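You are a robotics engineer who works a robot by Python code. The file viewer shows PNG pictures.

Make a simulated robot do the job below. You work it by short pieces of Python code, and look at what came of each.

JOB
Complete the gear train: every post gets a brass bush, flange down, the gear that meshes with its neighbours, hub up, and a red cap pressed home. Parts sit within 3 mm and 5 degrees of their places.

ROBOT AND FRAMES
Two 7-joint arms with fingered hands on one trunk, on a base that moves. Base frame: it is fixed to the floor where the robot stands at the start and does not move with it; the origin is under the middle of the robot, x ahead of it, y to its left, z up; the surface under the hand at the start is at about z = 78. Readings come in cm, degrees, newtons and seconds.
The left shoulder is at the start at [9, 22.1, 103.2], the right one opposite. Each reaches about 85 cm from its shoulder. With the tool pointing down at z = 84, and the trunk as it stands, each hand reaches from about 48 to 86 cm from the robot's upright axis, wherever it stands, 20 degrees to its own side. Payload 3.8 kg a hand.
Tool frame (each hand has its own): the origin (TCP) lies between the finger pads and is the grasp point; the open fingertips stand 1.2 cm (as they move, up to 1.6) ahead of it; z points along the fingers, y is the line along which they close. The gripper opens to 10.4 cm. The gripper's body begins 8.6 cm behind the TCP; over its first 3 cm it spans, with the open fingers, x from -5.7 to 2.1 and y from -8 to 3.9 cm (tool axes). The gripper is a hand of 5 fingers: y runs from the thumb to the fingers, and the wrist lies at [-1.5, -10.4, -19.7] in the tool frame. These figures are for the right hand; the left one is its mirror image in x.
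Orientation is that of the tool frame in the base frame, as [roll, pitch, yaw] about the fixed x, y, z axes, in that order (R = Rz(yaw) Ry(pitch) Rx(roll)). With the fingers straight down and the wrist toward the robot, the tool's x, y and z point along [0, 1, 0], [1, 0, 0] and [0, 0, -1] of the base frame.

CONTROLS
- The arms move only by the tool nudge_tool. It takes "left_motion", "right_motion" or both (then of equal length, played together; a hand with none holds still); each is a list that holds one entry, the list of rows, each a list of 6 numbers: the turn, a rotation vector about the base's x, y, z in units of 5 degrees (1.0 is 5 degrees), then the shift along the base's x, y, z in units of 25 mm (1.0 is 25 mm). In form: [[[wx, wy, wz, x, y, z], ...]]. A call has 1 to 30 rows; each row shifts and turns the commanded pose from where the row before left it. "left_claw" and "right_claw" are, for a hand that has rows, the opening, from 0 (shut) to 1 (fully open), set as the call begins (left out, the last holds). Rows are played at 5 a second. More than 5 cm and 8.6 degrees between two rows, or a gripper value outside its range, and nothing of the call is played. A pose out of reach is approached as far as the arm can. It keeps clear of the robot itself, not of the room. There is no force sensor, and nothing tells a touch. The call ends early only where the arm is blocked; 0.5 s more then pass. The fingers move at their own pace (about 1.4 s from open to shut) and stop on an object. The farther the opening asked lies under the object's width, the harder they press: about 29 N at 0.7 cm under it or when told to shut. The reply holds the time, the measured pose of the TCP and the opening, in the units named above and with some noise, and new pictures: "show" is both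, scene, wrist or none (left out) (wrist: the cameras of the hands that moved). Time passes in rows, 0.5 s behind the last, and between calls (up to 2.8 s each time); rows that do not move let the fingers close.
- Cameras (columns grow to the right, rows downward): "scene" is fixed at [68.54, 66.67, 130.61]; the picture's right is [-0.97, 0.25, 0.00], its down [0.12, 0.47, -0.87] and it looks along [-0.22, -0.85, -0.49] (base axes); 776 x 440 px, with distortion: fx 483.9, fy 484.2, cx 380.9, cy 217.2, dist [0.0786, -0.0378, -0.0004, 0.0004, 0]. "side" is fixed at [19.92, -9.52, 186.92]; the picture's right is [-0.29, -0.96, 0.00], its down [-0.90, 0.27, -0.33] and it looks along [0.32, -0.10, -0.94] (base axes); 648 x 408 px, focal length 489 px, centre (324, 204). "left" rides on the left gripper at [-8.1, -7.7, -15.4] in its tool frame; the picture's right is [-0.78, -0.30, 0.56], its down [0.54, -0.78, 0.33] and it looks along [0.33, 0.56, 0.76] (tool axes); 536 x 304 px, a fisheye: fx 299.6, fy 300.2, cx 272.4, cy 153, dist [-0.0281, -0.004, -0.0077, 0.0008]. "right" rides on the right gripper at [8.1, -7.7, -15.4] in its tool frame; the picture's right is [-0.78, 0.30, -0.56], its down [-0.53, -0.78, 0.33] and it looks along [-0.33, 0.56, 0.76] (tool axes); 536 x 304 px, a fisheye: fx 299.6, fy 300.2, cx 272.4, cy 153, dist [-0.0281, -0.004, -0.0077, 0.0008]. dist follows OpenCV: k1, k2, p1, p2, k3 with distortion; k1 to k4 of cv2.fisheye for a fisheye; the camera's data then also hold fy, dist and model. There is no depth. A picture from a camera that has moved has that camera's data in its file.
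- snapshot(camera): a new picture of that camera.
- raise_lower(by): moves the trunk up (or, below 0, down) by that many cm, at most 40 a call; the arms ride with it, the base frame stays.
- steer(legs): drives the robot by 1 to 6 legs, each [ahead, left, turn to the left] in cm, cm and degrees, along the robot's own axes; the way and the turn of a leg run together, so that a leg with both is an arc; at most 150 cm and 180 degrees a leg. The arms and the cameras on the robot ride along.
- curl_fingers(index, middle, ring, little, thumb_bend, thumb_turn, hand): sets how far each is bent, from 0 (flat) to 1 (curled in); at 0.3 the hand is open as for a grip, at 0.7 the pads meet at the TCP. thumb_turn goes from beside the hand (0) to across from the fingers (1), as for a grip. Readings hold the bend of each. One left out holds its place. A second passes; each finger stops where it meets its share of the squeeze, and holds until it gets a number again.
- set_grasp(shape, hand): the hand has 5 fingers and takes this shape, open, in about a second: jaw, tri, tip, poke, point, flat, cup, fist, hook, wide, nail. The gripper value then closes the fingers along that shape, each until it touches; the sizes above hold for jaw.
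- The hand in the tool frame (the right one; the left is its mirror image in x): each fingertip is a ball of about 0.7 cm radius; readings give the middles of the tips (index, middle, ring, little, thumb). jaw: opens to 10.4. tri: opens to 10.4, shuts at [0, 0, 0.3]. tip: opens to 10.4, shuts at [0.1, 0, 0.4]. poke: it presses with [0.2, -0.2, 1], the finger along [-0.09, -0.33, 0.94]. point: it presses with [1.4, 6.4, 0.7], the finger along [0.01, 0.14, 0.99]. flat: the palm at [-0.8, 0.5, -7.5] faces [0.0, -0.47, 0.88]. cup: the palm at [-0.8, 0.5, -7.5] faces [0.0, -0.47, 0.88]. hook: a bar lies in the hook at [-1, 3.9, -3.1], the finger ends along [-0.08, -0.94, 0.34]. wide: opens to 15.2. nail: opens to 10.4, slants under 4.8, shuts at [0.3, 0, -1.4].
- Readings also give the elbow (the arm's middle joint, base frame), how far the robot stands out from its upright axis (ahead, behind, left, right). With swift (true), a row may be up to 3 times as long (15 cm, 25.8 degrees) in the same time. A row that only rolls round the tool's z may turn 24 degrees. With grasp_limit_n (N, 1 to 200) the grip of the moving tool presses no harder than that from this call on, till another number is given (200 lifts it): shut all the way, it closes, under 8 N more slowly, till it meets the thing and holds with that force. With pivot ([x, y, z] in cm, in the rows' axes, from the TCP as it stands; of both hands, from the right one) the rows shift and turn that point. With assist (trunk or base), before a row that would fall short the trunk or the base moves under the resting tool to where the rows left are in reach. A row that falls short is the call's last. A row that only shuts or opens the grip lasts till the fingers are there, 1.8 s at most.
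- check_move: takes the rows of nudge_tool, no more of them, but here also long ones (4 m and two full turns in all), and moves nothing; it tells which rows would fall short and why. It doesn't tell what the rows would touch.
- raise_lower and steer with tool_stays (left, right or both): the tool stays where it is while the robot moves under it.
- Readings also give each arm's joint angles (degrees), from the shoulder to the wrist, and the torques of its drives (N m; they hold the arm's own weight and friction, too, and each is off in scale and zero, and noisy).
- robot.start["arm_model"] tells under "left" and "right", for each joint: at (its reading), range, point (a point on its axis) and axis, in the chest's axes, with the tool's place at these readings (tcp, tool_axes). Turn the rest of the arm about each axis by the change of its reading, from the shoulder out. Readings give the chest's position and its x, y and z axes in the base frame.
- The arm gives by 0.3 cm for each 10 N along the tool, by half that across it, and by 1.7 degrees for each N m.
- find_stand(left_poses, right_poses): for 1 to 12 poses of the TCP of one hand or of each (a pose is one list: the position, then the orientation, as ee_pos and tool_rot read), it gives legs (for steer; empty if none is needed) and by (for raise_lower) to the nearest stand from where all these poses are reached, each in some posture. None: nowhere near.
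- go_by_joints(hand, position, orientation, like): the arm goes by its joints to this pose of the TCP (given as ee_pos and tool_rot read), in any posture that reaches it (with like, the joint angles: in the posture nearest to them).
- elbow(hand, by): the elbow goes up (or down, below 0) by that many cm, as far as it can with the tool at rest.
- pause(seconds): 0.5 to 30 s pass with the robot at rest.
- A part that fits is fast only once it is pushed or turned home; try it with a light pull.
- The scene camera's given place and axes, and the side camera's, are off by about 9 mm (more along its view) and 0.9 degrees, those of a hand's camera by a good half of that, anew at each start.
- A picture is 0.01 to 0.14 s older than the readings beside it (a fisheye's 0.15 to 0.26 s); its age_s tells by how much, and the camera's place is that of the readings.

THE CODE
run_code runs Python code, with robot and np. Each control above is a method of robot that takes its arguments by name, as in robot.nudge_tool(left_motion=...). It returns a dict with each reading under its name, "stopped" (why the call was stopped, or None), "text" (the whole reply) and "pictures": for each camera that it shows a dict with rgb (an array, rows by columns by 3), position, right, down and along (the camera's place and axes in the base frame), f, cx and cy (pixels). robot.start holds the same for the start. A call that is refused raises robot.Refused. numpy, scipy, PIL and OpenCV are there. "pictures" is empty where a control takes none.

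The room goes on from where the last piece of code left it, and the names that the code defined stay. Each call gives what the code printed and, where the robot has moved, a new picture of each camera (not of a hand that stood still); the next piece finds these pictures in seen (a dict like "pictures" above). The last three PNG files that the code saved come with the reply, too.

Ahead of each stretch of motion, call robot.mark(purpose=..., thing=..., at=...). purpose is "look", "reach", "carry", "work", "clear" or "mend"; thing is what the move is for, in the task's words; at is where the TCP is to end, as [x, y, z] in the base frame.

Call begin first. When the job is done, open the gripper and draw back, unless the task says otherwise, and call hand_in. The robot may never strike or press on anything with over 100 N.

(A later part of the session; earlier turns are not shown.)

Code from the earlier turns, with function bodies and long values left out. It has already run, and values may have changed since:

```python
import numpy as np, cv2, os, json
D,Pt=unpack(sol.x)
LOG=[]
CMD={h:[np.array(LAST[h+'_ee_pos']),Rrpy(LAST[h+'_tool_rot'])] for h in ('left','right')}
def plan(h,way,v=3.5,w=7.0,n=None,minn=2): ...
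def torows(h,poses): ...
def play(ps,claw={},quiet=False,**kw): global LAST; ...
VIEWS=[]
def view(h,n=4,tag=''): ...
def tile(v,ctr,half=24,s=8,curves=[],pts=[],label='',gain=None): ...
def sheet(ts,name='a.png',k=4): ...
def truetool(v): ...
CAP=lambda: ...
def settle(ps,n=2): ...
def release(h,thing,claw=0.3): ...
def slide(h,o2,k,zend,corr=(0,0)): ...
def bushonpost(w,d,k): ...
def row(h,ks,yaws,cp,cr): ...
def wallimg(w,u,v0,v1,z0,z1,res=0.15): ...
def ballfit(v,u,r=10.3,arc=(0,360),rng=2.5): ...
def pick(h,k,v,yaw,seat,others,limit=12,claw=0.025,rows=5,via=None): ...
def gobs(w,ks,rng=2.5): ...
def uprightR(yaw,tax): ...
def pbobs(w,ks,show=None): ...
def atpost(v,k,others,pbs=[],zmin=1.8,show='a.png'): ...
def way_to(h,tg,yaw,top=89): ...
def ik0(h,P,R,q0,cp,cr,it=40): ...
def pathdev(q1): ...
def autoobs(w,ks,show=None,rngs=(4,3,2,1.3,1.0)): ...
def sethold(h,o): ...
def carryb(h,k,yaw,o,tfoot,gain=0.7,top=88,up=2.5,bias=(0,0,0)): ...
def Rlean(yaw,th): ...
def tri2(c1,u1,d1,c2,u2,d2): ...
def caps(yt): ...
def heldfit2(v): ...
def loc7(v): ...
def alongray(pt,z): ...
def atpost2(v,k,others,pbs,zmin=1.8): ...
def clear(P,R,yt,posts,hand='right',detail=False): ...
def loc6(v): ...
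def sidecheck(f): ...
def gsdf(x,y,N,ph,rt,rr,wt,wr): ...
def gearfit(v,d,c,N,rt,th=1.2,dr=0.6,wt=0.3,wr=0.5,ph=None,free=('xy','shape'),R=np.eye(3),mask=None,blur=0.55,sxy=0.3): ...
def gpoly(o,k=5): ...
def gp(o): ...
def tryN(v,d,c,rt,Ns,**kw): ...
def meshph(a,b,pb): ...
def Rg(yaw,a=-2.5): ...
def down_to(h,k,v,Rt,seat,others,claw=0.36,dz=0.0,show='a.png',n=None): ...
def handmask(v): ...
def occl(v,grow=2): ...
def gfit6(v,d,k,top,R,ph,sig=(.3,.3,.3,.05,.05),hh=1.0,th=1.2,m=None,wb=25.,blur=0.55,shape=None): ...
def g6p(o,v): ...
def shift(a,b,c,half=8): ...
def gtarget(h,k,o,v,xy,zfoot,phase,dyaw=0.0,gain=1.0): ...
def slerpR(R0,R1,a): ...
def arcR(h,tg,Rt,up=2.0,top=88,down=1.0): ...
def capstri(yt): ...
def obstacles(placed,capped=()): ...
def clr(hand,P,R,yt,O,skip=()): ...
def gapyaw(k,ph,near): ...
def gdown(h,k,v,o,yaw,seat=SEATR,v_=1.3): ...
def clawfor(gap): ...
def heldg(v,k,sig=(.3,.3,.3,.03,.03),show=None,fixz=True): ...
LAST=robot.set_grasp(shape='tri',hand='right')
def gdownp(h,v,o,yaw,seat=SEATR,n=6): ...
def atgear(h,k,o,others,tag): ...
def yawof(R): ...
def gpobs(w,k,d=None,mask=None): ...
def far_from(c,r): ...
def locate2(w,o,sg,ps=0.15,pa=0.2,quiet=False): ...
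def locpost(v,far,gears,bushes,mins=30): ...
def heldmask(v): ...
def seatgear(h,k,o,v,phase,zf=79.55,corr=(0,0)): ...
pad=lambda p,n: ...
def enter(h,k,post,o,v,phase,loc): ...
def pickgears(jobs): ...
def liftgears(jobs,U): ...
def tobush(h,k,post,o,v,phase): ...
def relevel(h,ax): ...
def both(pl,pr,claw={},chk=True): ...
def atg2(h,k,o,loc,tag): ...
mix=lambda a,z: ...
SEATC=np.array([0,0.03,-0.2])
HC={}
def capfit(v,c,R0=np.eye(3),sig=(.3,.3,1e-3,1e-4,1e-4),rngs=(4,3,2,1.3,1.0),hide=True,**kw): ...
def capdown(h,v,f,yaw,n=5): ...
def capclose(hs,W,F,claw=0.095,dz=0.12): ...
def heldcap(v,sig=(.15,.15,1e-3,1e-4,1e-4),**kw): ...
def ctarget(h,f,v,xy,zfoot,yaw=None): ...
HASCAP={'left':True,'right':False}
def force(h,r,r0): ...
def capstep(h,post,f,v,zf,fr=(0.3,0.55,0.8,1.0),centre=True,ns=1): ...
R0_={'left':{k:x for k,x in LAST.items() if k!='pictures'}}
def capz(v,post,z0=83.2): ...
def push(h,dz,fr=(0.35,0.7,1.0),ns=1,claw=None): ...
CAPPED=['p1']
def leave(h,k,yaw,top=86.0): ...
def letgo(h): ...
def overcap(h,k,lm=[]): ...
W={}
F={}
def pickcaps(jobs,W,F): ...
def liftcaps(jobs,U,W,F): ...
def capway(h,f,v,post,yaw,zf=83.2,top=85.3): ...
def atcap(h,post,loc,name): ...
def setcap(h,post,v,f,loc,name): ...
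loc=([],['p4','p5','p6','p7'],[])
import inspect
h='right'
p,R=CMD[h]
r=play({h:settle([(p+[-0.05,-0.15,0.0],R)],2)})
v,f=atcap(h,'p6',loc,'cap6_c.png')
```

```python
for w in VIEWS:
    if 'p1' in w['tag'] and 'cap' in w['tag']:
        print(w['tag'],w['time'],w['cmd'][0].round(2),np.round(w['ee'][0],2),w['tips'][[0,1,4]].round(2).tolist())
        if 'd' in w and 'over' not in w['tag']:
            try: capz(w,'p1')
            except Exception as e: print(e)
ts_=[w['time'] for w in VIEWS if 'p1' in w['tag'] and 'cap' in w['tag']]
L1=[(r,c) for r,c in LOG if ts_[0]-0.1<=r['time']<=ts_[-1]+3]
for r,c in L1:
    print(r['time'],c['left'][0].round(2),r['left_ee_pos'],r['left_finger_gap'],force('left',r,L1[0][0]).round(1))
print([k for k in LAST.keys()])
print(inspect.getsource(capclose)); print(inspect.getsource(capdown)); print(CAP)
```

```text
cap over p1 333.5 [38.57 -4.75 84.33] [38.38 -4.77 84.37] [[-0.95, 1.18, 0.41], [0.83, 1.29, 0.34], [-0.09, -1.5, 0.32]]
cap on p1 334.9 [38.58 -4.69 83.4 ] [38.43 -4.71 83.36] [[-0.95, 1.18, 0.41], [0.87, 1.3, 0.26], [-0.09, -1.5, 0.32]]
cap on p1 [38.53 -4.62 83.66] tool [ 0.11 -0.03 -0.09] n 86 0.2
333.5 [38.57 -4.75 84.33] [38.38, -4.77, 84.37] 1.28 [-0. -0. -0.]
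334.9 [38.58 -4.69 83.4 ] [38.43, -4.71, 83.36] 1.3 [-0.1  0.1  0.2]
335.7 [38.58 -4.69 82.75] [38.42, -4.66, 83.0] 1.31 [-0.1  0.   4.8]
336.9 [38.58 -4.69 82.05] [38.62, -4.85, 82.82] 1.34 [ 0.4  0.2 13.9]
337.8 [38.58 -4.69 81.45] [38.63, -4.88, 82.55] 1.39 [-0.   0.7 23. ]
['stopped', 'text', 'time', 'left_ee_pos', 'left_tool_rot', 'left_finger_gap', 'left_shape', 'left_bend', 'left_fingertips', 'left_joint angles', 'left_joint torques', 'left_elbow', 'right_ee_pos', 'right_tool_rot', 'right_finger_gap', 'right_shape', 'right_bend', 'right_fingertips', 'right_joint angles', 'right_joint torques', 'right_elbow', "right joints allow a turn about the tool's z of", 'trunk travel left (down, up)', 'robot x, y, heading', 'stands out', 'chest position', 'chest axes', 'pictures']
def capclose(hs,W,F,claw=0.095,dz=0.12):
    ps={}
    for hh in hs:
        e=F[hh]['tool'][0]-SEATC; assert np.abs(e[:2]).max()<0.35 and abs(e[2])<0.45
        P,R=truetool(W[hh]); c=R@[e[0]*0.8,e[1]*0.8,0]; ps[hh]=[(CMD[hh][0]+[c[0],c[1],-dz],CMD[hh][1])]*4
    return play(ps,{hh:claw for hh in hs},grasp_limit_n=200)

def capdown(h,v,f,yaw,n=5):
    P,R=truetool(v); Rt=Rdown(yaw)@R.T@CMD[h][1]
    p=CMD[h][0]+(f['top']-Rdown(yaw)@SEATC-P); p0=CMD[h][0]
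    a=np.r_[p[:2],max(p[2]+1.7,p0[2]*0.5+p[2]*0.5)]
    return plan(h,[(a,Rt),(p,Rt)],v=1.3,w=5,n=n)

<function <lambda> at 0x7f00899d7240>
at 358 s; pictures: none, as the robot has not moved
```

```python
L1=[(r,c) for r,c in LOG if 333.4<=r['time']<=342]
for r,c in L1:
    print(r['time'],c['left'][0].round(2),r['left_ee_pos'],r['left_finger_gap'],force('left',r,L1[0][0]).round(1),np.array(r['left_fingertips'])[[0,1,4]].round(2).tolist(),r['chest position'])
for w in VIEWS:
    if 334<w['time']<341 and w['hand']=='left':
        print(w['tag'],w['time'])
        try: capz(w,'p1')
        except Exception as e: print(e)
print(SEATC); import dis; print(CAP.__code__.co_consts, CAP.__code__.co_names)
L2=[(r,c) for r,c in LOG if r['time']>=348]
for r,c in L2:
    print(r['time'],c['right'][0].round(2),r['right_ee_pos'],r['right_finger_gap'],force('right',r,R0_['right']).round(1),np.array(r['right_fingertips'])[[0,1,4]].round(2).tolist(),r['chest position'])
```

```text
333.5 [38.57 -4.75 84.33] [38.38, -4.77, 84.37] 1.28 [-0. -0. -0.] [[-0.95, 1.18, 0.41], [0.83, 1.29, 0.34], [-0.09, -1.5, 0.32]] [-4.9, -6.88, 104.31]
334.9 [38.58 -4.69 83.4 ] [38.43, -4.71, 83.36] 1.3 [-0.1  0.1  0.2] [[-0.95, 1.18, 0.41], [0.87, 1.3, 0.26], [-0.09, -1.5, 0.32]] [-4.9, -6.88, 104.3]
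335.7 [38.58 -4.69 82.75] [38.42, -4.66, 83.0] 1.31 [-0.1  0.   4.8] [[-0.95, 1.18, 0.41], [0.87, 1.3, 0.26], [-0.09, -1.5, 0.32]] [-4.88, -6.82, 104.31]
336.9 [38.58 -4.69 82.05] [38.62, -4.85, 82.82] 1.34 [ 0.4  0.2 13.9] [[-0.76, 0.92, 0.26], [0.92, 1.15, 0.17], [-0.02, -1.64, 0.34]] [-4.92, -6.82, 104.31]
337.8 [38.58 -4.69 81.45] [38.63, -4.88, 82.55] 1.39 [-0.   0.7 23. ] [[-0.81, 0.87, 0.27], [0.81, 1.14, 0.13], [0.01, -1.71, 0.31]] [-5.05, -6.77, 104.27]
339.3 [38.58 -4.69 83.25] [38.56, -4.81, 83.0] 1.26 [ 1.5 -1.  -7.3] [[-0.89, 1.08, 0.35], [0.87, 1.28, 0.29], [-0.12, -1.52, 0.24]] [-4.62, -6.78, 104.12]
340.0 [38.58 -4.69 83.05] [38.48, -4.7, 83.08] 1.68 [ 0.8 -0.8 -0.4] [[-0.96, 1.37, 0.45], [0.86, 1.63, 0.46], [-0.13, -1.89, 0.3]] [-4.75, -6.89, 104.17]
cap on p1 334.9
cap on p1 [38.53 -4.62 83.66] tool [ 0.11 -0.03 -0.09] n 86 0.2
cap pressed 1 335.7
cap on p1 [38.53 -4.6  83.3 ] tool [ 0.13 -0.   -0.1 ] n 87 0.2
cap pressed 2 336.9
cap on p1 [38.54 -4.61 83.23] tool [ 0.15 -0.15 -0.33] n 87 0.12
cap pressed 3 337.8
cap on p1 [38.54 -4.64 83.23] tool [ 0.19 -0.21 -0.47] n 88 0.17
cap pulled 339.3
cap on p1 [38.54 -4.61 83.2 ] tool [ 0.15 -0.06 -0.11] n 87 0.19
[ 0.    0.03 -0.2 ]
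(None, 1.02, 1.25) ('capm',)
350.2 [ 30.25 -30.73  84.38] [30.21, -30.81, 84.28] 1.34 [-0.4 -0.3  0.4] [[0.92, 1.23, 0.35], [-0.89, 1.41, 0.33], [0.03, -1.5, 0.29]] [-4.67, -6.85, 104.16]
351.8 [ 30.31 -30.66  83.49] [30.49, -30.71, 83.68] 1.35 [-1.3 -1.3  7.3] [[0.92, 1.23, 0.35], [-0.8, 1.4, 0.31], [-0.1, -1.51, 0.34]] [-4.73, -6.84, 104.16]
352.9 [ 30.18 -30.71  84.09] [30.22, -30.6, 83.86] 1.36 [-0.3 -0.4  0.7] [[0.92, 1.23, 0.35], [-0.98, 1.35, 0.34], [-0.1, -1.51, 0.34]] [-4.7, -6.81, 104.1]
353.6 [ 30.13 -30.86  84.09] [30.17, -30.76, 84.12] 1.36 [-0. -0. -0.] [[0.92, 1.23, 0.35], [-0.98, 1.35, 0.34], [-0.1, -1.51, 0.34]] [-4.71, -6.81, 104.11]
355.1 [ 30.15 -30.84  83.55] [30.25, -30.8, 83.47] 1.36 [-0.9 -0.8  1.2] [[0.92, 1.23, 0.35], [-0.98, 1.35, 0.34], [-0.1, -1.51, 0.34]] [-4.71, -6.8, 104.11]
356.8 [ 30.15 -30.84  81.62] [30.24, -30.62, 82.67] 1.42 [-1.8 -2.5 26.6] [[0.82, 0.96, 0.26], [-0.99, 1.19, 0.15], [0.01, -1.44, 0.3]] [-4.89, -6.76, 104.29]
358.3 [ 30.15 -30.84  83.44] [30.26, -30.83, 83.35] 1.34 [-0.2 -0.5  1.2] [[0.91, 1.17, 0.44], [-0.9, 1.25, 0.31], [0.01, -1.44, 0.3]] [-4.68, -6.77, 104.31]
at 358 s; pictures: none, as the robot has not moved
```

```python
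h='right'
w=VIEWS[-1]; f3=capz(w,'p6',83.6); P,R=truetool(w); HC[h]=(R.T@(f3['c']-P),R.T@np.eye(3) if False else HC[h][1]); print(HC[h])
robot.mark(purpose='mend',thing='red cap',at=[30.2,-30.8,83.9])
p,R=CMD[h]
r=play({h:settle([(p+[0,0,z],R) for z in (0.3,0.8,1.2,1.3,1.1,0.75,0.55)],2)}); print(force(h,r,R0_[h]).round(1))
v,f=atcap(h,'p6',loc,'cap6_e.png')
```

```text
cap on p6 [ 30.4  -30.76  83.7 ] tool [-0.13  0.07 -0.31] n 59 0.11
(array([-0.13,  0.07, -0.31]), array([[-0.58,  0.82, -0.  ],
       [ 0.82,  0.58,  0.  ],
       [ 0.  ,  0.  , -1.  ]]))
t=360.2 right pos [30.4, -30.93, 83.84] rot [180.0, 0.2, 130.1] err [ 0.25 -0.09 -0.15] gap 1.33 q [102.8, 83.7, -85.2, 135.2, 88.6, -54.1, 2.8]
   tips [0.91, 1.17, 0.44] [-0.9, 1.25, 0.31] [0.12, -1.48, 0.24] tq [8.78, 1.39, 8.69, -1.27, 0.02, 0.83, 0.03] chest [-4.69, -6.77, 104.31]
[ 0.1 -0.2  0.3]
view shift [0.07 0.05 0.02] [-0.01  0.02  0.06] {'G4': [0.2, -0.1], 'G5': [-0.3, 0.5], 'G6': [0.0, -0.9], 'G7': [0.1, 0.2]}
p4 N 17 c [ 31.99 -20.66  80.8 ] ph 4.8 rt 2.74 rr 2.15 wt 0.27 wr 0.40 cost 6.97 n 2364
p5 N 26 c [ 34.35 -26.73  80.8 ] ph 2.1 rt 4.09 rr 3.50 wt 0.27 wr 0.40 cost 6.22 n 2295
p6 N 11 c [ 30.34 -30.81  80.8 ] ph 30.7 rt 1.84 rr 1.25 wt 0.27 wr 0.40 cost 6.85 n 1103
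p7 N 20 c [ 31.86 -35.19  80.8 ] ph 7.0 rt 3.19 rr 2.60 wt 0.27 wr 0.40 cost 5.96 n 2027
cap top [ 30.51 -30.84  84.12] lean [0.2 0.1] tool [-0.13  0.04 -0.31] n 61 rms 0.10
moved [-0.01 -0.03 -0.  ] off [ 0.11 -0.09  1.36]
cap top [ 30.52 -30.83  84.12] lean [1.2 1.4] tool [-0.14  0.05 -0.31] n 62 rms 0.11
at 360 s; pictures: scene, right, side, cap6_e.png
```

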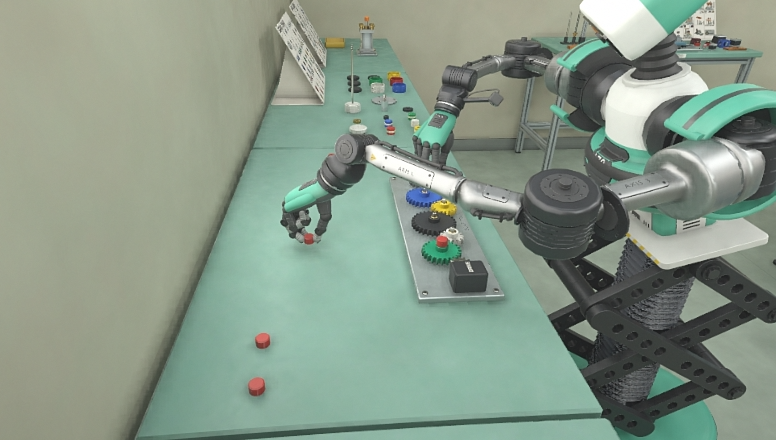

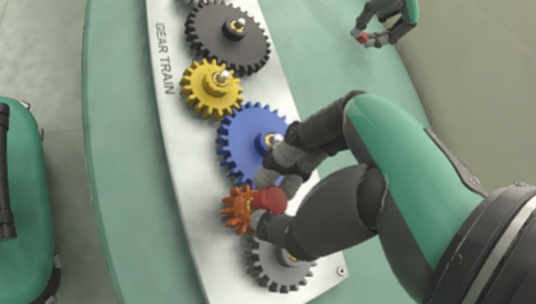

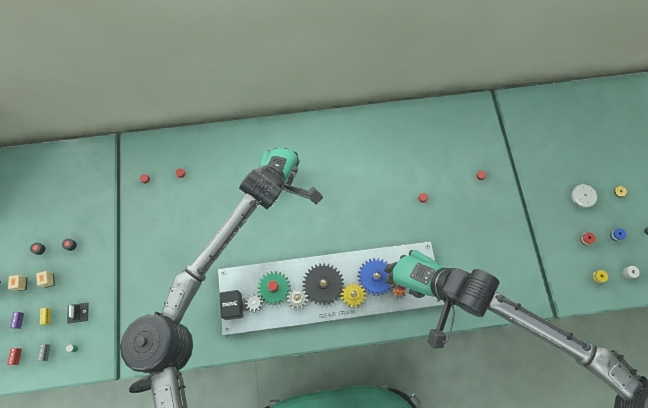

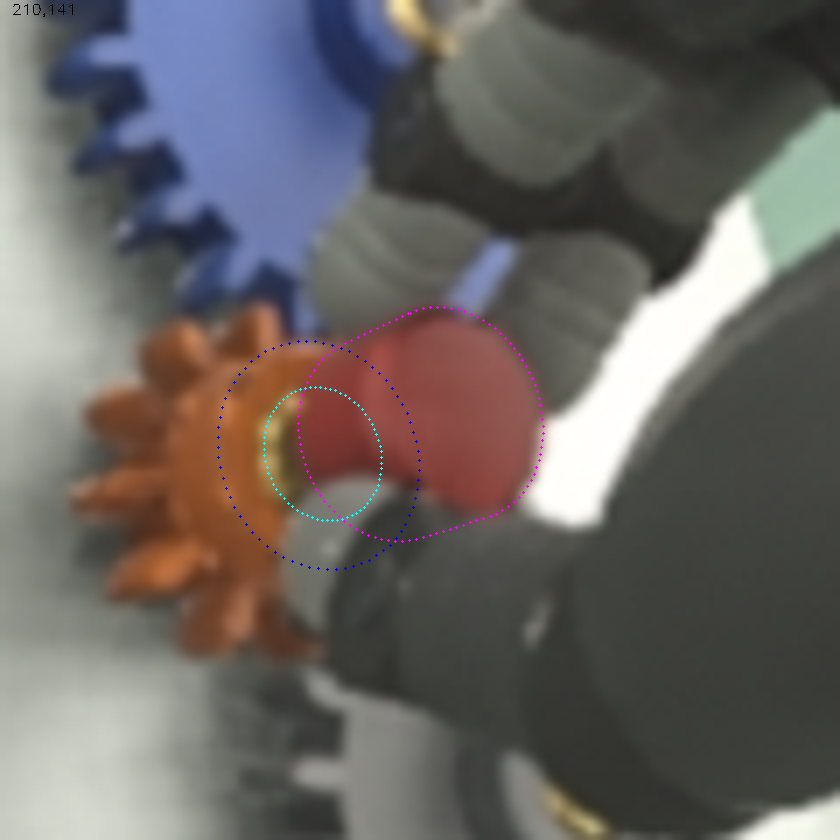

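```python
def entercap(h,post,v,f,loc,name,gain=1.0):
    R0_[h]={k:x for k,x in LAST.items() if k!='pictures'}
    assert np.linalg.norm((f['c']-Pt[post])[:2])<0.45
    tg,Rt=ctarget(h,f,v,Pt[post],82.35); p=CMD[h][0]; tg[:2]=p[:2]+(tg[:2]-p[:2])*gain; dz=p[2]-tg[2]; print('shift',(tg-p).round(2))
    r=play({h:settle([(tg+[0,0,dz*(1-a)],Rt) for a in (0.0,0.15,0.42,0.72,1.0)],1)}); Fz=force(h,r,R0_[h]); print('F',Fz.round(1))
    v1=view(h,tag='cap on '+post); locpost(v1,*loc); f1=capz(v1,post,83.6); TS[:]=[tile(v1,f1['curve'].mean(0),half=45,s=6,curves=[f1['curve']])]
    if Fz[2]>3.2 or not 83.35<f1['c'][2]<83.85 or r['stopped']:
        sheet(TS,name); print('NOT ENTERED'); return None
    return CMD[h][0][2]-(f1['c'][2]-83.22)
TS=[]
def lookcap(h,post,loc,tag):
    w=view(h,tag='cap %s %s'%(tag,post)); locpost(w,*loc); g=capz(w,post); TS.append(tile(w,g['curve'].mean(0),half=45,s=6,curves=[g['curve']])); return g
def presscap(h,post,zc,loc,name,over=1.5):
    robot.mark(purpose='work',thing='red cap',at=[*Pt[post][:2].round(1),82.7])
    r=push(h,CMD[h][0][2]-(zc-over),fr=(0.18,0.4,0.62,0.84,1.0)); Fp=force(h,r,R0_[h])[2]; f2=lookcap(h,post,loc,'pressed')
    if r['stopped'] or Fp<16 or abs(f2['c'][2]-83.22)>0.15:
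        sheet(TS,name); print('CHECK PRESS'); return False
    r=push(h,CMD[h][0][2]-(zc-0.22),fr=(0.4,0.75,0.93,1.0)); Fe=force(h,r,R0_[h])[2]; f3=lookcap(h,post,loc,'eased')
    sheet(TS,name); print('press',Fp.round(1),'eased',Fe.round(1),f2['c'][2].round(2),f3['c'][2].round(2)); return Fe
def pullcap(h,post,Fe,loc,name,Fw=4.0):
    dz=float(np.clip((Fe+Fw)/21,0.08,0.45)); r=push(h,-dz,fr=(0.6,1.0)); Fq=force(h,r,R0_[h])[2]; g=lookcap(h,post,loc,'pulled'); sheet(TS,name)
    ok=Fq<-2.2 and abs(g['c'][2]-83.22)<0.1; print('HOLDS' if ok else 'CHECK PULL',round(dz,2),Fq.round(1),g['c'][2].round(2)); return ok
zc=entercap('right','p6',v,f,loc,'cap6_f.png',gain=1.2)
if zc: Fe=presscap('right','p6',zc,loc,'cap6_f.png')
```

```text
shift [-0.13  0.11 -0.54]
t=361.8 right pos [30.14, -30.52, 83.33] rot [179.9, 0.2, 130.1] err [ 0.12  0.21 -0.12] gap 1.36 q [102.2, 83.9, -85.5, 135.8, 87.7, -53.5, 3.2]
   tips [0.86, 1.06, 0.41] [-0.95, 1.2, 0.18] [0.12, -1.48, 0.24] tq [7.9, 0.48, 7.47, -1.01, 0.26, 0.34, -0.02] chest [-4.68, -6.76, 104.31]
F [ 1.3 -0.3  2.7]
view shift [ 0.05 -0.03 -0.01] [-0.01  0.    0.02] {'G4': [0.1, -0.2], 'G5': [-0.2, 0.5], 'G6': [-0.0, 0.0], 'G7': [0.1, -0.2]}
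p4 N 17 c [ 32.01 -20.66  80.8 ] ph 4.7 rt 2.74 rr 2.15 wt 0.27 wr 0.40 cost 7.02 n 2410
p5 N 26 c [ 34.36 -26.72  80.8 ] ph 2.3 rt 4.09 rr 3.50 wt 0.27 wr 0.40 cost 6.23 n 2243
p6 N 11 c [ 30.39 -30.75  80.8 ] ph 32.5 rt 1.84 rr 1.25 wt 0.27 wr 0.40 cost 6.82 n 1007
p7 N 20 c [ 31.87 -35.21  80.8 ] ph 7.1 rt 3.19 rr 2.60 wt 0.27 wr 0.40 cost 5.88 n 1963
cap on p6 [ 30.4  -30.71  83.66] tool [-0.24  0.09 -0.24] n 61 0.19
t=363.5 right pos [30.32, -30.63, 82.46] rot [179.2, 0.6, 130.2] err [0.3  0.1  0.95] gap 1.5 q [100.5, 83.9, -86.1, 135.8, 85.5, -51.4, 3.2]
   tips [0.75, 1.01, 0.35] [-0.98, 1.07, 0.07] [0.12, -1.48, 0.24] tq [-0.99, 1.06, -1.14, -0.58, 0.24, -1.56, -0.04] chest [-4.92, -6.84, 104.31]
F [-0.5 -3.4 28. ]
view shift [ 0.05 -0.11 -0.05] [-0.07  0.02 -0.01] {'G4': [0.0, -0.1], 'G5': [-0.0, 0.5], 'G6': [-0.0, -0.1], 'G7': [0.1, -0.1]}
p4 N 17 c [ 32.04 -20.62  80.8 ] ph 4.8 rt 2.74 rr 2.15 wt 0.27 wr 0.40 cost 6.98 n 2555
p5 N 26 c [ 34.35 -26.7   80.8 ] ph 1.9 rt 4.09 rr 3.50 wt 0.27 wr 0.40 cost 6.22 n 2384
p6 N 11 c [ 30.39 -30.73  80.8 ] ph 32.2 rt 1.84 rr 1.25 wt 0.27 wr 0.40 cost 6.65 n 956
p7 N 20 c [ 31.88 -35.19  80.8 ] ph 6.8 rt 3.19 rr 2.60 wt 0.27 wr 0.40 cost 5.91 n 2056
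cap on p6 [ 30.4  -30.75  83.17] tool [-0.22 -0.06 -0.71] n 63 0.2
t=365.0 right pos [30.2, -30.72, 82.63] rot [179.9, 0.3, 130.1] err [ 0.18  0.01 -0.16] gap 1.34 q [100.8, 84.0, -85.5, 135.8, 86.4, -52.5, 3.3]
   tips [0.97, 1.16, 0.34] [-0.95, 1.24, 0.22] [0.12, -1.42, 0.29] tq [7.17, 0.7, 7.4, -0.03, 0.35, 0.3, 0.09] chest [-4.68, -7.03, 104.25]
F [ 2.3 -1.   2.8]
view shift [0.04 0.   0.01] [ 0.02  0.01 -0.01] {'G4': [0.2, -0.2], 'G5': [-0.2, 0.4], 'G6': [-0.3, 0.2], 'G7': [0.3, -0.4]}
p4 N 17 c [ 32.   -20.66  80.8 ] ph 4.5 rt 2.74 rr 2.15 wt 0.27 wr 0.40 cost 6.83 n 2498
p5 N 26 c [ 34.34 -26.74  80.8 ] ph 2.1 rt 4.09 rr 3.50 wt 0.27 wr 0.40 cost 6.10 n 2277
p6 N 11 c [ 30.42 -30.74  80.8 ] ph 30.4 rt 1.84 rr 1.25 wt 0.27 wr 0.40 cost 6.35 n 949
p7 N 20 c [ 31.83 -35.21  80.8 ] ph 7.2 rt 3.19 rr 2.60 wt 0.27 wr 0.40 cost 5.79 n 1975
cap on p6 [ 30.4  -30.76  83.14] tool [-0.18  0.07 -0.45] n 62 0.1
press 28.0 eased 2.8 83.17 83.14
at 365 s; pictures: scene, right, side, cap6_f.png
```

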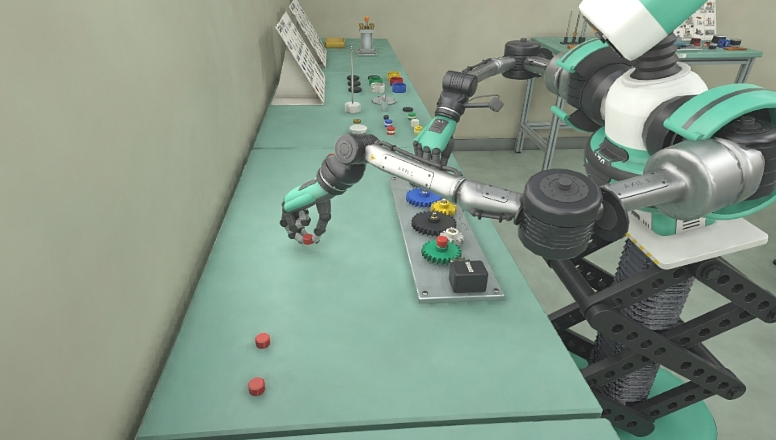

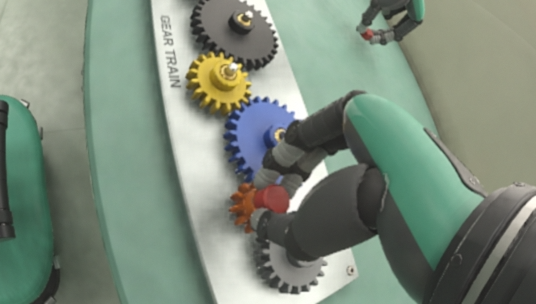

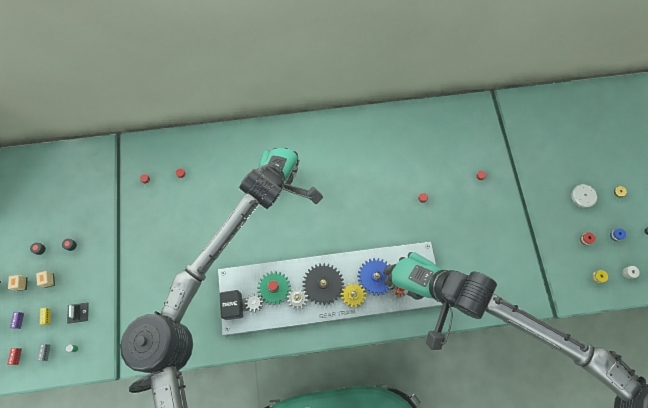

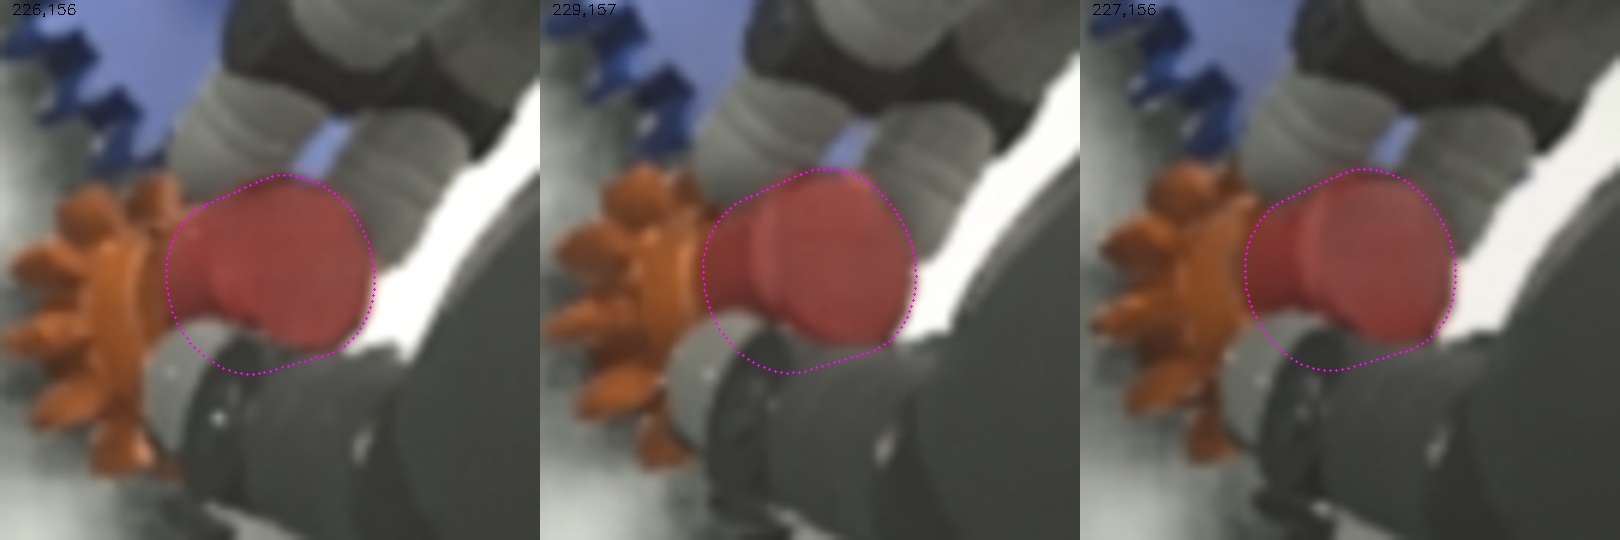

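```python
ok=pullcap('right','p6',Fe-0.8,loc,'cap6_g.png')
```

```text
t=366.1 right pos [30.27, -30.67, 82.7] rot [-179.9, 0.0, 130.2] err [ 0.25  0.06 -0.37] gap 1.38 q [100.8, 83.9, -85.3, 135.6, 86.9, -52.8, 3.1]
   tips [0.89, 1.19, 0.39] [-0.86, 1.43, 0.27] [0.12, -1.42, 0.29] tq [9.38, 0.86, 9.7, -0.56, 0.32, 0.71, 0.08] chest [-4.64, -7.03, 104.25]
F [ 2.8  0.4 -3.9]
view shift [ 0.01 -0.03  0.03] [ 0.01 -0.01  0.02] {'G4': [0.1, -0.4], 'G5': [-0.2, 0.4], 'G6': [0.0, 0.2], 'G7': [0.1, -0.2]}
p4 N 17 c [ 32.   -20.67  80.8 ] ph 4.7 rt 2.74 rr 2.15 wt 0.27 wr 0.40 cost 6.86 n 2491
p5 N 26 c [ 34.35 -26.73  80.8 ] ph 2.1 rt 4.09 rr 3.50 wt 0.27 wr 0.40 cost 6.17 n 2308
p6 N 11 c [ 30.39 -30.74  80.8 ] ph 32.1 rt 1.84 rr 1.25 wt 0.27 wr 0.40 cost 6.26 n 987
p7 N 20 c [ 31.87 -35.22  80.8 ] ph 7.0 rt 3.19 rr 2.60 wt 0.27 wr 0.40 cost 5.82 n 1970
cap on p6 [ 30.4  -30.76  83.18] tool [-0.14  0.09 -0.43] n 62 0.2
HOLDS 0.28 -3.9 83.18
at 366 s; pictures: scene, side
```

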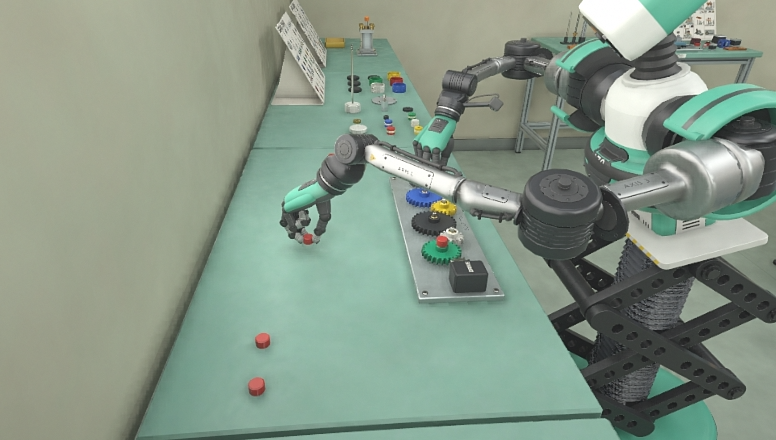

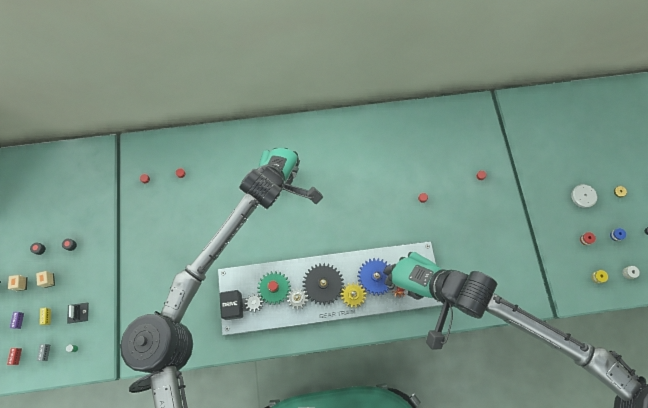

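```python
p,R=CMD[h]
r=play({h:settle([(p+[0.08,0.01,0.09],R)],2)}); print('F',force(h,r,R0_[h]).round(1))
g=lookcap(h,'p6',loc,'pulled2')
```

```text
t=367.0 right pos [30.27, -30.63, 82.7] rot [-179.8, 0.0, 130.2] err [ 0.17  0.09 -0.46] gap 1.32 q [100.8, 83.8, -85.3, 135.6, 86.8, -52.9, 3.3]
   tips [0.92, 1.08, 0.43] [-0.86, 1.3, 0.18] [0.12, -1.42, 0.29] tq [10.09, 0.38, 9.98, -0.29, 0.48, 0.91, 0.1] chest [-4.65, -7.05, 104.25]
F [ 3.  -0.4 -5.2]
view shift [ 0.02 -0.01  0.02] [-0.   -0.02  0.03] {'G4': [0.0, -0.3], 'G5': [-0.2, 0.5], 'G6': [0.2, -0.1], 'G7': [-0.0, -0.0]}
p4 N 17 c [ 32.   -20.67  80.8 ] ph 4.5 rt 2.74 rr 2.15 wt 0.27 wr 0.40 cost 6.84 n 2489
p5 N 26 c [ 34.35 -26.73  80.8 ] ph 2.2 rt 4.09 rr 3.50 wt 0.27 wr 0.40 cost 6.15 n 2281
p6 N 11 c [ 30.36 -30.76  80.8 ] ph 32.1 rt 1.84 rr 1.25 wt 0.27 wr 0.40 cost 6.75 n 948
p7 N 20 c [ 31.87 -35.21  80.8 ] ph 7.1 rt 3.19 rr 2.60 wt 0.27 wr 0.40 cost 6.00 n 1989
cap on p6 [ 30.4  -30.76  83.21] tool [-0.17  0.04 -0.47] n 62 0.21
at 367 s; pictures: scene, side
```

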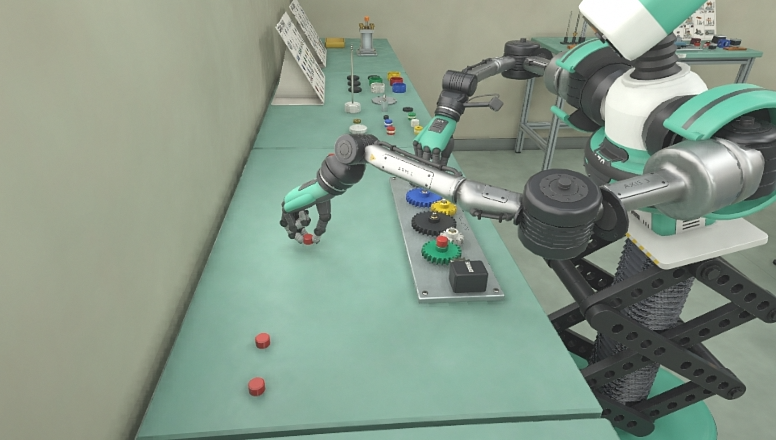

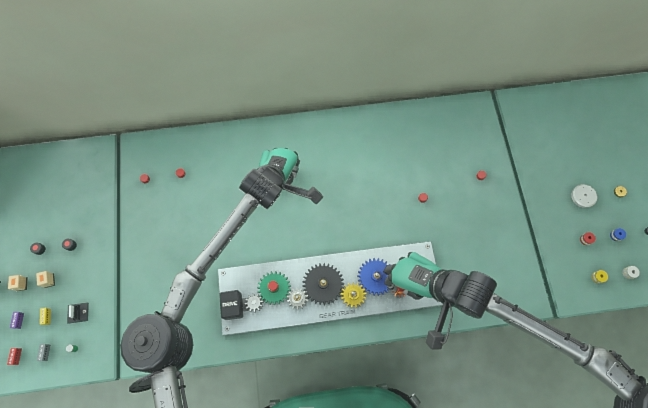

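```python
p,R=CMD[h]
r=play({h:settle([(p+[0.13,0.0,0.02],R)],2)}); print('F',force(h,r,R0_[h]).round(1))
g=lookcap(h,'p6',loc,'pulled3')
```

```text
t=368.1 right pos [30.37, -30.68, 82.86] rot [-179.9, 0.1, 130.2] err [ 0.14  0.04 -0.32] gap 1.32 q [100.8, 83.7, -85.2, 135.5, 86.9, -52.9, 3.1]
   tips [0.92, 1.06, 0.3] [-0.87, 1.3, 0.26] [0.12, -1.47, 0.35] tq [11.3, 1.85, 11.17, -0.94, 0.15, 1.28, 0.07] chest [-4.66, -7.04, 104.25]
F [ 1.8  1.1 -8.2]
view shift [0.08 0.05 0.  ] [ 0.07 -0.04 -0.05] {'G4': [-0.1, -0.3], 'G5': [-0.2, 0.5], 'G6': [0.4, 0.1], 'G7': [-0.1, -0.2]}
p4 N 17 c [ 32.02 -20.68  80.8 ] ph 4.7 rt 2.74 rr 2.15 wt 0.27 wr 0.40 cost 6.86 n 2491
p5 N 26 c [ 34.35 -26.74  80.8 ] ph 2.3 rt 4.09 rr 3.50 wt 0.27 wr 0.40 cost 6.13 n 2301
p6 N 11 c [ 30.35 -30.75  80.8 ] ph 0.2 rt 1.84 rr 1.25 wt 0.27 wr 0.40 cost 6.59 n 979
p7 N 20 c [ 31.87 -35.24  80.8 ] ph 7.2 rt 3.19 rr 2.60 wt 0.27 wr 0.40 cost 6.00 n 1962
cap on p6 [ 30.4  -30.77  83.21] tool [-0.13 -0.   -0.4 ] n 59 0.19
at 368 s; pictures: scene, side
```

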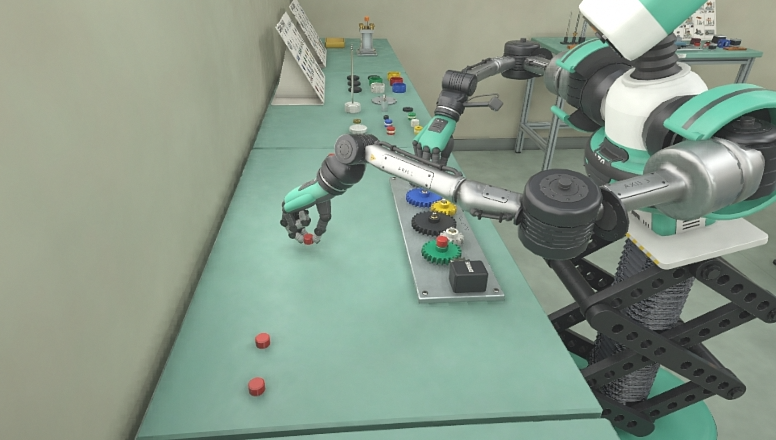

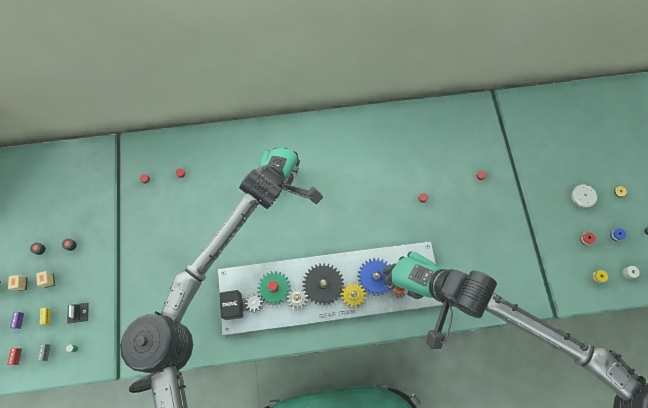

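```python
def letgo(h,dz=0.25):
    robot.mark(purpose='clear',thing='red cap',at=(CMD[h][0]+[0,0,2.2]).round(1).tolist())
    p,R=CMD[h]; r=play({h:[(p-[0,0,dz],R)]},{h:0.3},quiet=True); HASCAP[h]=False; return r
r=letgo('right',0.3); CAPPED.append('p6'); print(r['right_finger_gap'],force('right',r,R0_['right']).round(1))
g=lookcap('right','p6',loc,'free')
vl=view('left',tag='cap waiting'); vl['d']=D['left'].copy(); fl=heldcap(vl); print((fl['tool'][0]-HC['left'][0]).round(2))
pl=plan('left',capway('left',fl,vl,'p4',60),v=2.4,w=6); pr=plan('right',leave('right','c5',115),v=3.0,w=6)
print(len(pl),len(pr))
for i in range(max(len(pl),len(pr))):
    a=pl[min(i,len(pl)-1)][0]; b=pr[min(i,len(pr)-1)][0]; print(a.round(1),b.round(1),np.linalg.norm(a-b).round(1))
n=max(len(pl),len(pr)); print(robot.check_move(left_motion=[torows('left',pad(pl,n))],right_motion=[torows('right',pad(pr,n))])['text'])
```

```text
1.66 [ 0.2  0.5 -0.6]
view shift [ 0.07  0.01 -0.04] [ 0.04 -0.03  0.01] {'G4': [0.1, -0.3], 'G5': [-0.3, 0.4], 'G6': [0.2, 0.2], 'G7': [-0.1, -0.3]}
p4 N 17 c [ 32.01 -20.66  80.8 ] ph 4.7 rt 2.74 rr 2.15 wt 0.27 wr 0.40 cost 6.84 n 2505
p5 N 26 c [ 34.36 -26.74  80.8 ] ph 2.2 rt 4.09 rr 3.50 wt 0.27 wr 0.40 cost 6.14 n 2296
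p6 N 11 c [ 30.39 -30.74  80.8 ] ph 0.9 rt 1.84 rr 1.25 wt 0.27 wr 0.40 cost 6.47 n 1016
p7 N 20 c [ 31.88 -35.24  80.8 ] ph 7.2 rt 3.19 rr 2.60 wt 0.27 wr 0.40 cost 6.10 n 1891
cap on p6 [ 30.39 -30.77  83.2 ] tool [-0.09 -0.06 -0.43] n 56 0.11
cap top [ 61.99 -14.51  80.93] lean [ 0.1 -0.1] tool [ 0.13  0.15 -0.05] n 87 rms 0.18
[ 0.01 -0.17 -0.  ]
16 11
[ 61.3 -14.6  80.8] [ 30.2 -30.7  83.7] 35.1
[ 59.7 -14.9  80.8] [ 30.7 -31.   85.4] 33.6
[ 57.5 -15.4  80.9] [ 33.  -32.6  85.9] 30.4
[ 55.3 -15.8  81.1] [ 35.4 -34.2  86. ] 27.6
[ 53.1 -16.3  81.3] [ 37.7 -35.9  85.9] 25.4
[ 50.9 -16.7  81.5] [ 40.1 -37.5  85.5] 23.8
[ 48.8 -17.2  81.9] [ 42.4 -39.1  85.1] 23.0
[ 46.8 -17.6  82.8] [ 44.7 -40.7  84.4] 23.2
[ 44.9 -18.   84. ] [ 47.  -42.2  83.6] 24.3
[ 42.8 -18.4  84.8] [ 48.4 -43.2  82.5] 25.5
[ 40.7 -18.8  85. ] [ 49.  -43.6  82. ] 26.3
[ 38.4 -19.3  85.1] [ 49.  -43.6  82. ] 26.7
[ 36.2 -19.7  85.1] [ 49.  -43.6  82. ] 27.2
[ 34.  -20.2  85.1] [ 49.  -43.6  82. ] 27.9
[ 32.6 -20.5  84.6] [ 49.  -43.6  82. ] 28.4
[ 32.  -20.6  84.3] [ 49.  -43.6  82. ] 28.7
every row is in reach
left fingertips at the last pose, as now bent (base frame): [[32.6, -22.0, 84.0], [33.5, -20.6, 84.0], [32.8, -18.3, 90.9], [33.3, -17.2, 91.4], [30.8, -20.0, 84.1]]
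right fingertips at the last pose, as now bent (base frame): [[50.3, -41.9, 81.5], [51.2, -43.4, 81.6], [49.7, -45.9, 88.4], [50.1, -47.1, 88.9], [47.1, -44.3, 81.6]]
at 369 s; pictures: scene, right, side
```

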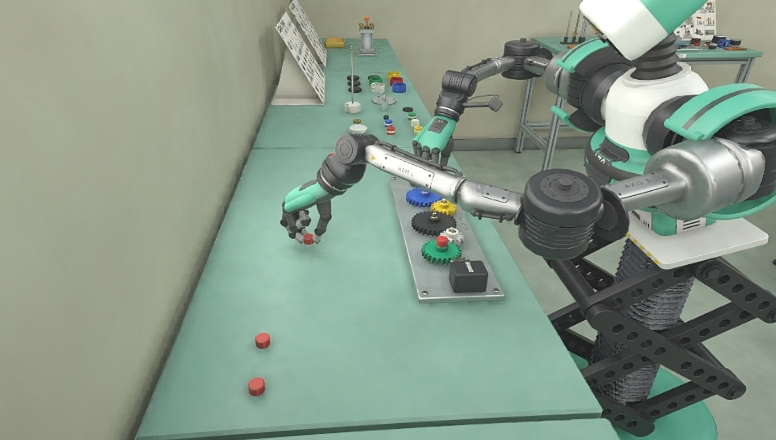

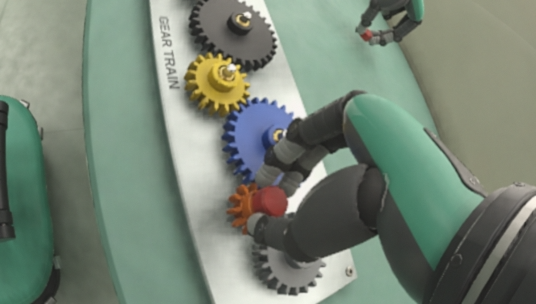

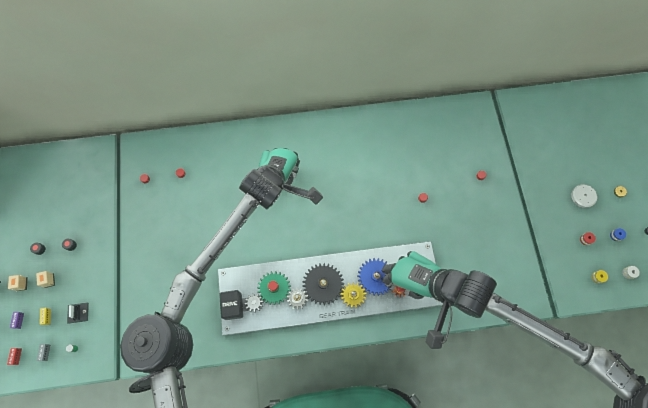

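```python
print(W['left']['tips'][[0,1,4]],vl['tips'][[0,1,4]],LAST['left_finger_gap'])
f2_=heldcap(vl,sig=(.15,.15,1e-3,.08,.08))
sheet([tile(W['left'],F['left']['curve'].mean(0),half=45,s=6,curves=[F['left']['curve']]),tile(vl,F['left']['curve'].mean(0),half=45,s=6,curves=[fl['curve']])],'leftcap_wait.png')
for r_,c in LOG[-22:]: print(r_['time'],np.array(r_['left_fingertips'])[[0,1,4]].round(2).tolist(),r_['left_finger_gap'])
```

```text
[[-0.87  1.38  0.27]
 [ 0.87  1.5   0.32]
 [ 0.06 -1.12  0.21]] [[-0.74  1.22  0.35]
 [ 0.73  1.47  0.3 ]
 [ 0.06 -1.3   0.19]] 1.55
cap top [ 61.99 -14.48  80.93] lean [0.  1.8] tool [ 0.15  0.14 -0.05] n 87 rms 0.16
337.8 [[-0.81, 0.87, 0.27], [0.81, 1.14, 0.13], [0.01, -1.71, 0.31]] 1.39
339.3 [[-0.89, 1.08, 0.35], [0.87, 1.28, 0.29], [-0.12, -1.52, 0.24]] 1.26
340.0 [[-0.96, 1.37, 0.45], [0.86, 1.63, 0.46], [-0.13, -1.89, 0.3]] 1.68
342.8 [[-0.95, 2.29, 0.41], [0.78, 2.22, 0.38], [0.0, -2.32, 0.32]] 3.14
344.5 [[-0.95, 2.29, 0.41], [0.78, 2.22, 0.38], [0.0, -2.32, 0.32]] 3.19
345.8 [[-0.92, 1.5, 0.23], [1.04, 1.49, 0.33], [-0.13, -1.01, 0.15]] 1.63
347.1 [[-0.87, 1.38, 0.27], [0.87, 1.5, 0.32], [0.06, -1.12, 0.21]] 1.59
350.2 [[-0.84, 1.48, 0.35], [1.08, 1.42, 0.37], [-0.06, -1.12, 0.2]] 1.62
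351.8 [[-0.88, 1.4, 0.35], [1.08, 1.42, 0.37], [0.19, -1.26, 0.18]] 1.61
352.9 [[-0.88, 1.4, 0.35], [1.08, 1.42, 0.37], [0.19, -1.26, 0.18]] 1.61
353.6 [[-0.88, 1.4, 0.35], [1.08, 1.42, 0.37], [0.19, -1.26, 0.18]] 1.61
355.1 [[-0.88, 1.4, 0.35], [1.08, 1.42, 0.37], [0.19, -1.26, 0.18]] 1.61
356.8 [[-0.89, 1.3, 0.32], [1.08, 1.42, 0.37], [0.2, -1.21, 0.22]] 1.56
358.3 [[-0.85, 1.29, 0.26], [1.03, 1.38, 0.29], [0.11, -1.28, 0.15]] 1.59
360.2 [[-0.69, 1.25, 0.36], [0.78, 1.38, 0.25], [-0.05, -1.25, 0.28]] 1.59
361.8 [[-0.65, 1.36, 0.34], [0.95, 1.37, 0.29], [0.03, -1.3, 0.22]] 1.59
363.5 [[-0.63, 1.34, 0.37], [0.95, 1.37, 0.29], [0.1, -1.29, 0.24]] 1.59
365.0 [[-0.63, 1.34, 0.37], [0.95, 1.37, 0.29], [0.1, -1.29, 0.24]] 1.59
366.1 [[-0.74, 1.22, 0.35], [0.91, 1.37, 0.23], [0.1, -1.29, 0.24]] 1.58
367.0 [[-0.74, 1.22, 0.35], [0.91, 1.37, 0.23], [0.1, -1.29, 0.24]] 1.58
368.1 [[-0.74, 1.22, 0.35], [0.73, 1.47, 0.3], [0.06, -1.3, 0.19]] 1.55
368.8 [[-0.74, 1.22, 0.35], [0.73, 1.47, 0.3], [0.06, -1.3, 0.19]] 1.55
at 369 s; pictures: leftcap_wait.png
```

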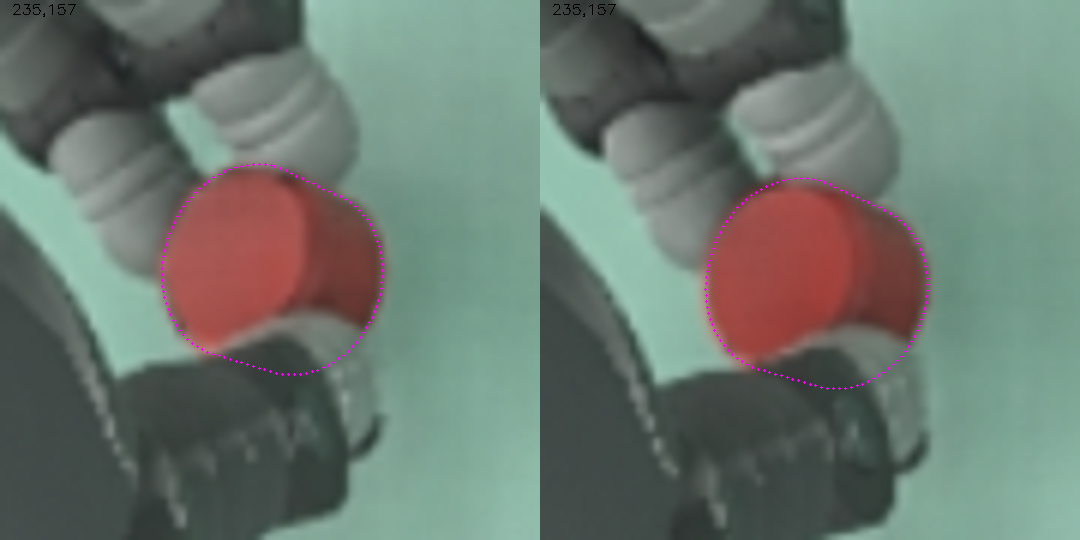

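```python
HC['left']=fl['tool']
robot.mark(purpose='carry',thing='red cap',at=pl[-1][0].round(1).tolist())
r=both(pl,pr,chk=False)
h='left'; loc=([],['p2','p3','p4','p5'],[])
v,f=atcap('left','p4',loc,'cap4_a.png')
```

```text
t=372.9 left pos [31.97, -20.62, 84.38] rot [-179.9, 0.1, 60.1] err [-0.02 -0.02  0.07] gap 1.6 q [97.1, 20.7, -80.7, 121.8, 49.4, -91.3, 75.7]
   tips [-0.79, 1.41, 0.25] [0.93, 1.43, 0.33] [0.06, -1.3, 0.19] tq [12.56, -1.4, 8.64, 1.65, -0.61, 0.08, -0.1] chest [-4.69, -6.82, 104.07]
t=372.9 right pos [49.03, -43.58, 81.62] rot [-179.6, 0.1, 114.9] err [ 0.07 -0.01 -0.38] gap 3.25 q [102.0, 61.5, -86.3, 87.4, 93.7, -53.3, -10.1]
   tips [0.88, 2.21, 0.38] [-0.92, 2.15, 0.29] [0.04, -2.46, 0.3] tq [16.31, 1.08, 10.72, -1.11, 0.07, 0.81, -0.01] chest [-4.69, -6.82, 104.07]
view shift [-0.05 -0.11 -0.04] [0.02 0.1  0.17] {'G2': [-0.3, 0.2], 'G3': [0.4, -0.3], 'G4': [-0.3, -0.1], 'G5': [0.3, 0.1]}
p2 N 14 c [34.84 -8.8  80.8 ] ph 12.4 rt 2.29 rr 1.70 wt 0.27 wr 0.40 cost 7.16 n 428
p3 N 29 c [ 36.32 -15.04  80.8 ] ph 4.5 rt 4.54 rr 3.95 wt 0.27 wr 0.40 cost 5.84 n 1630
p4 N 17 c [ 32.05 -20.61  80.8 ] ph 4.2 rt 2.74 rr 2.15 wt 0.27 wr 0.40 cost 6.91 n 2404
p5 N 26 c [ 34.39 -26.71  80.8 ] ph 2.0 rt 4.09 rr 3.50 wt 0.27 wr 0.40 cost 6.27 n 4209
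cap top [ 32.18 -20.59  84.57] lean [ 0.2 -0.2] tool [ 0.17  0.19 -0.05] n 81 rms 0.17
moved [0.04 0.03 0.  ] off [0.15 0.06 1.82]
cap top [ 32.16 -20.56  84.57] lean [-1.3  1.8] tool [ 0.18  0.16 -0.05] n 82 rms 0.18
at 373 s; pictures: scene, right, left, side, cap4_a.png
```

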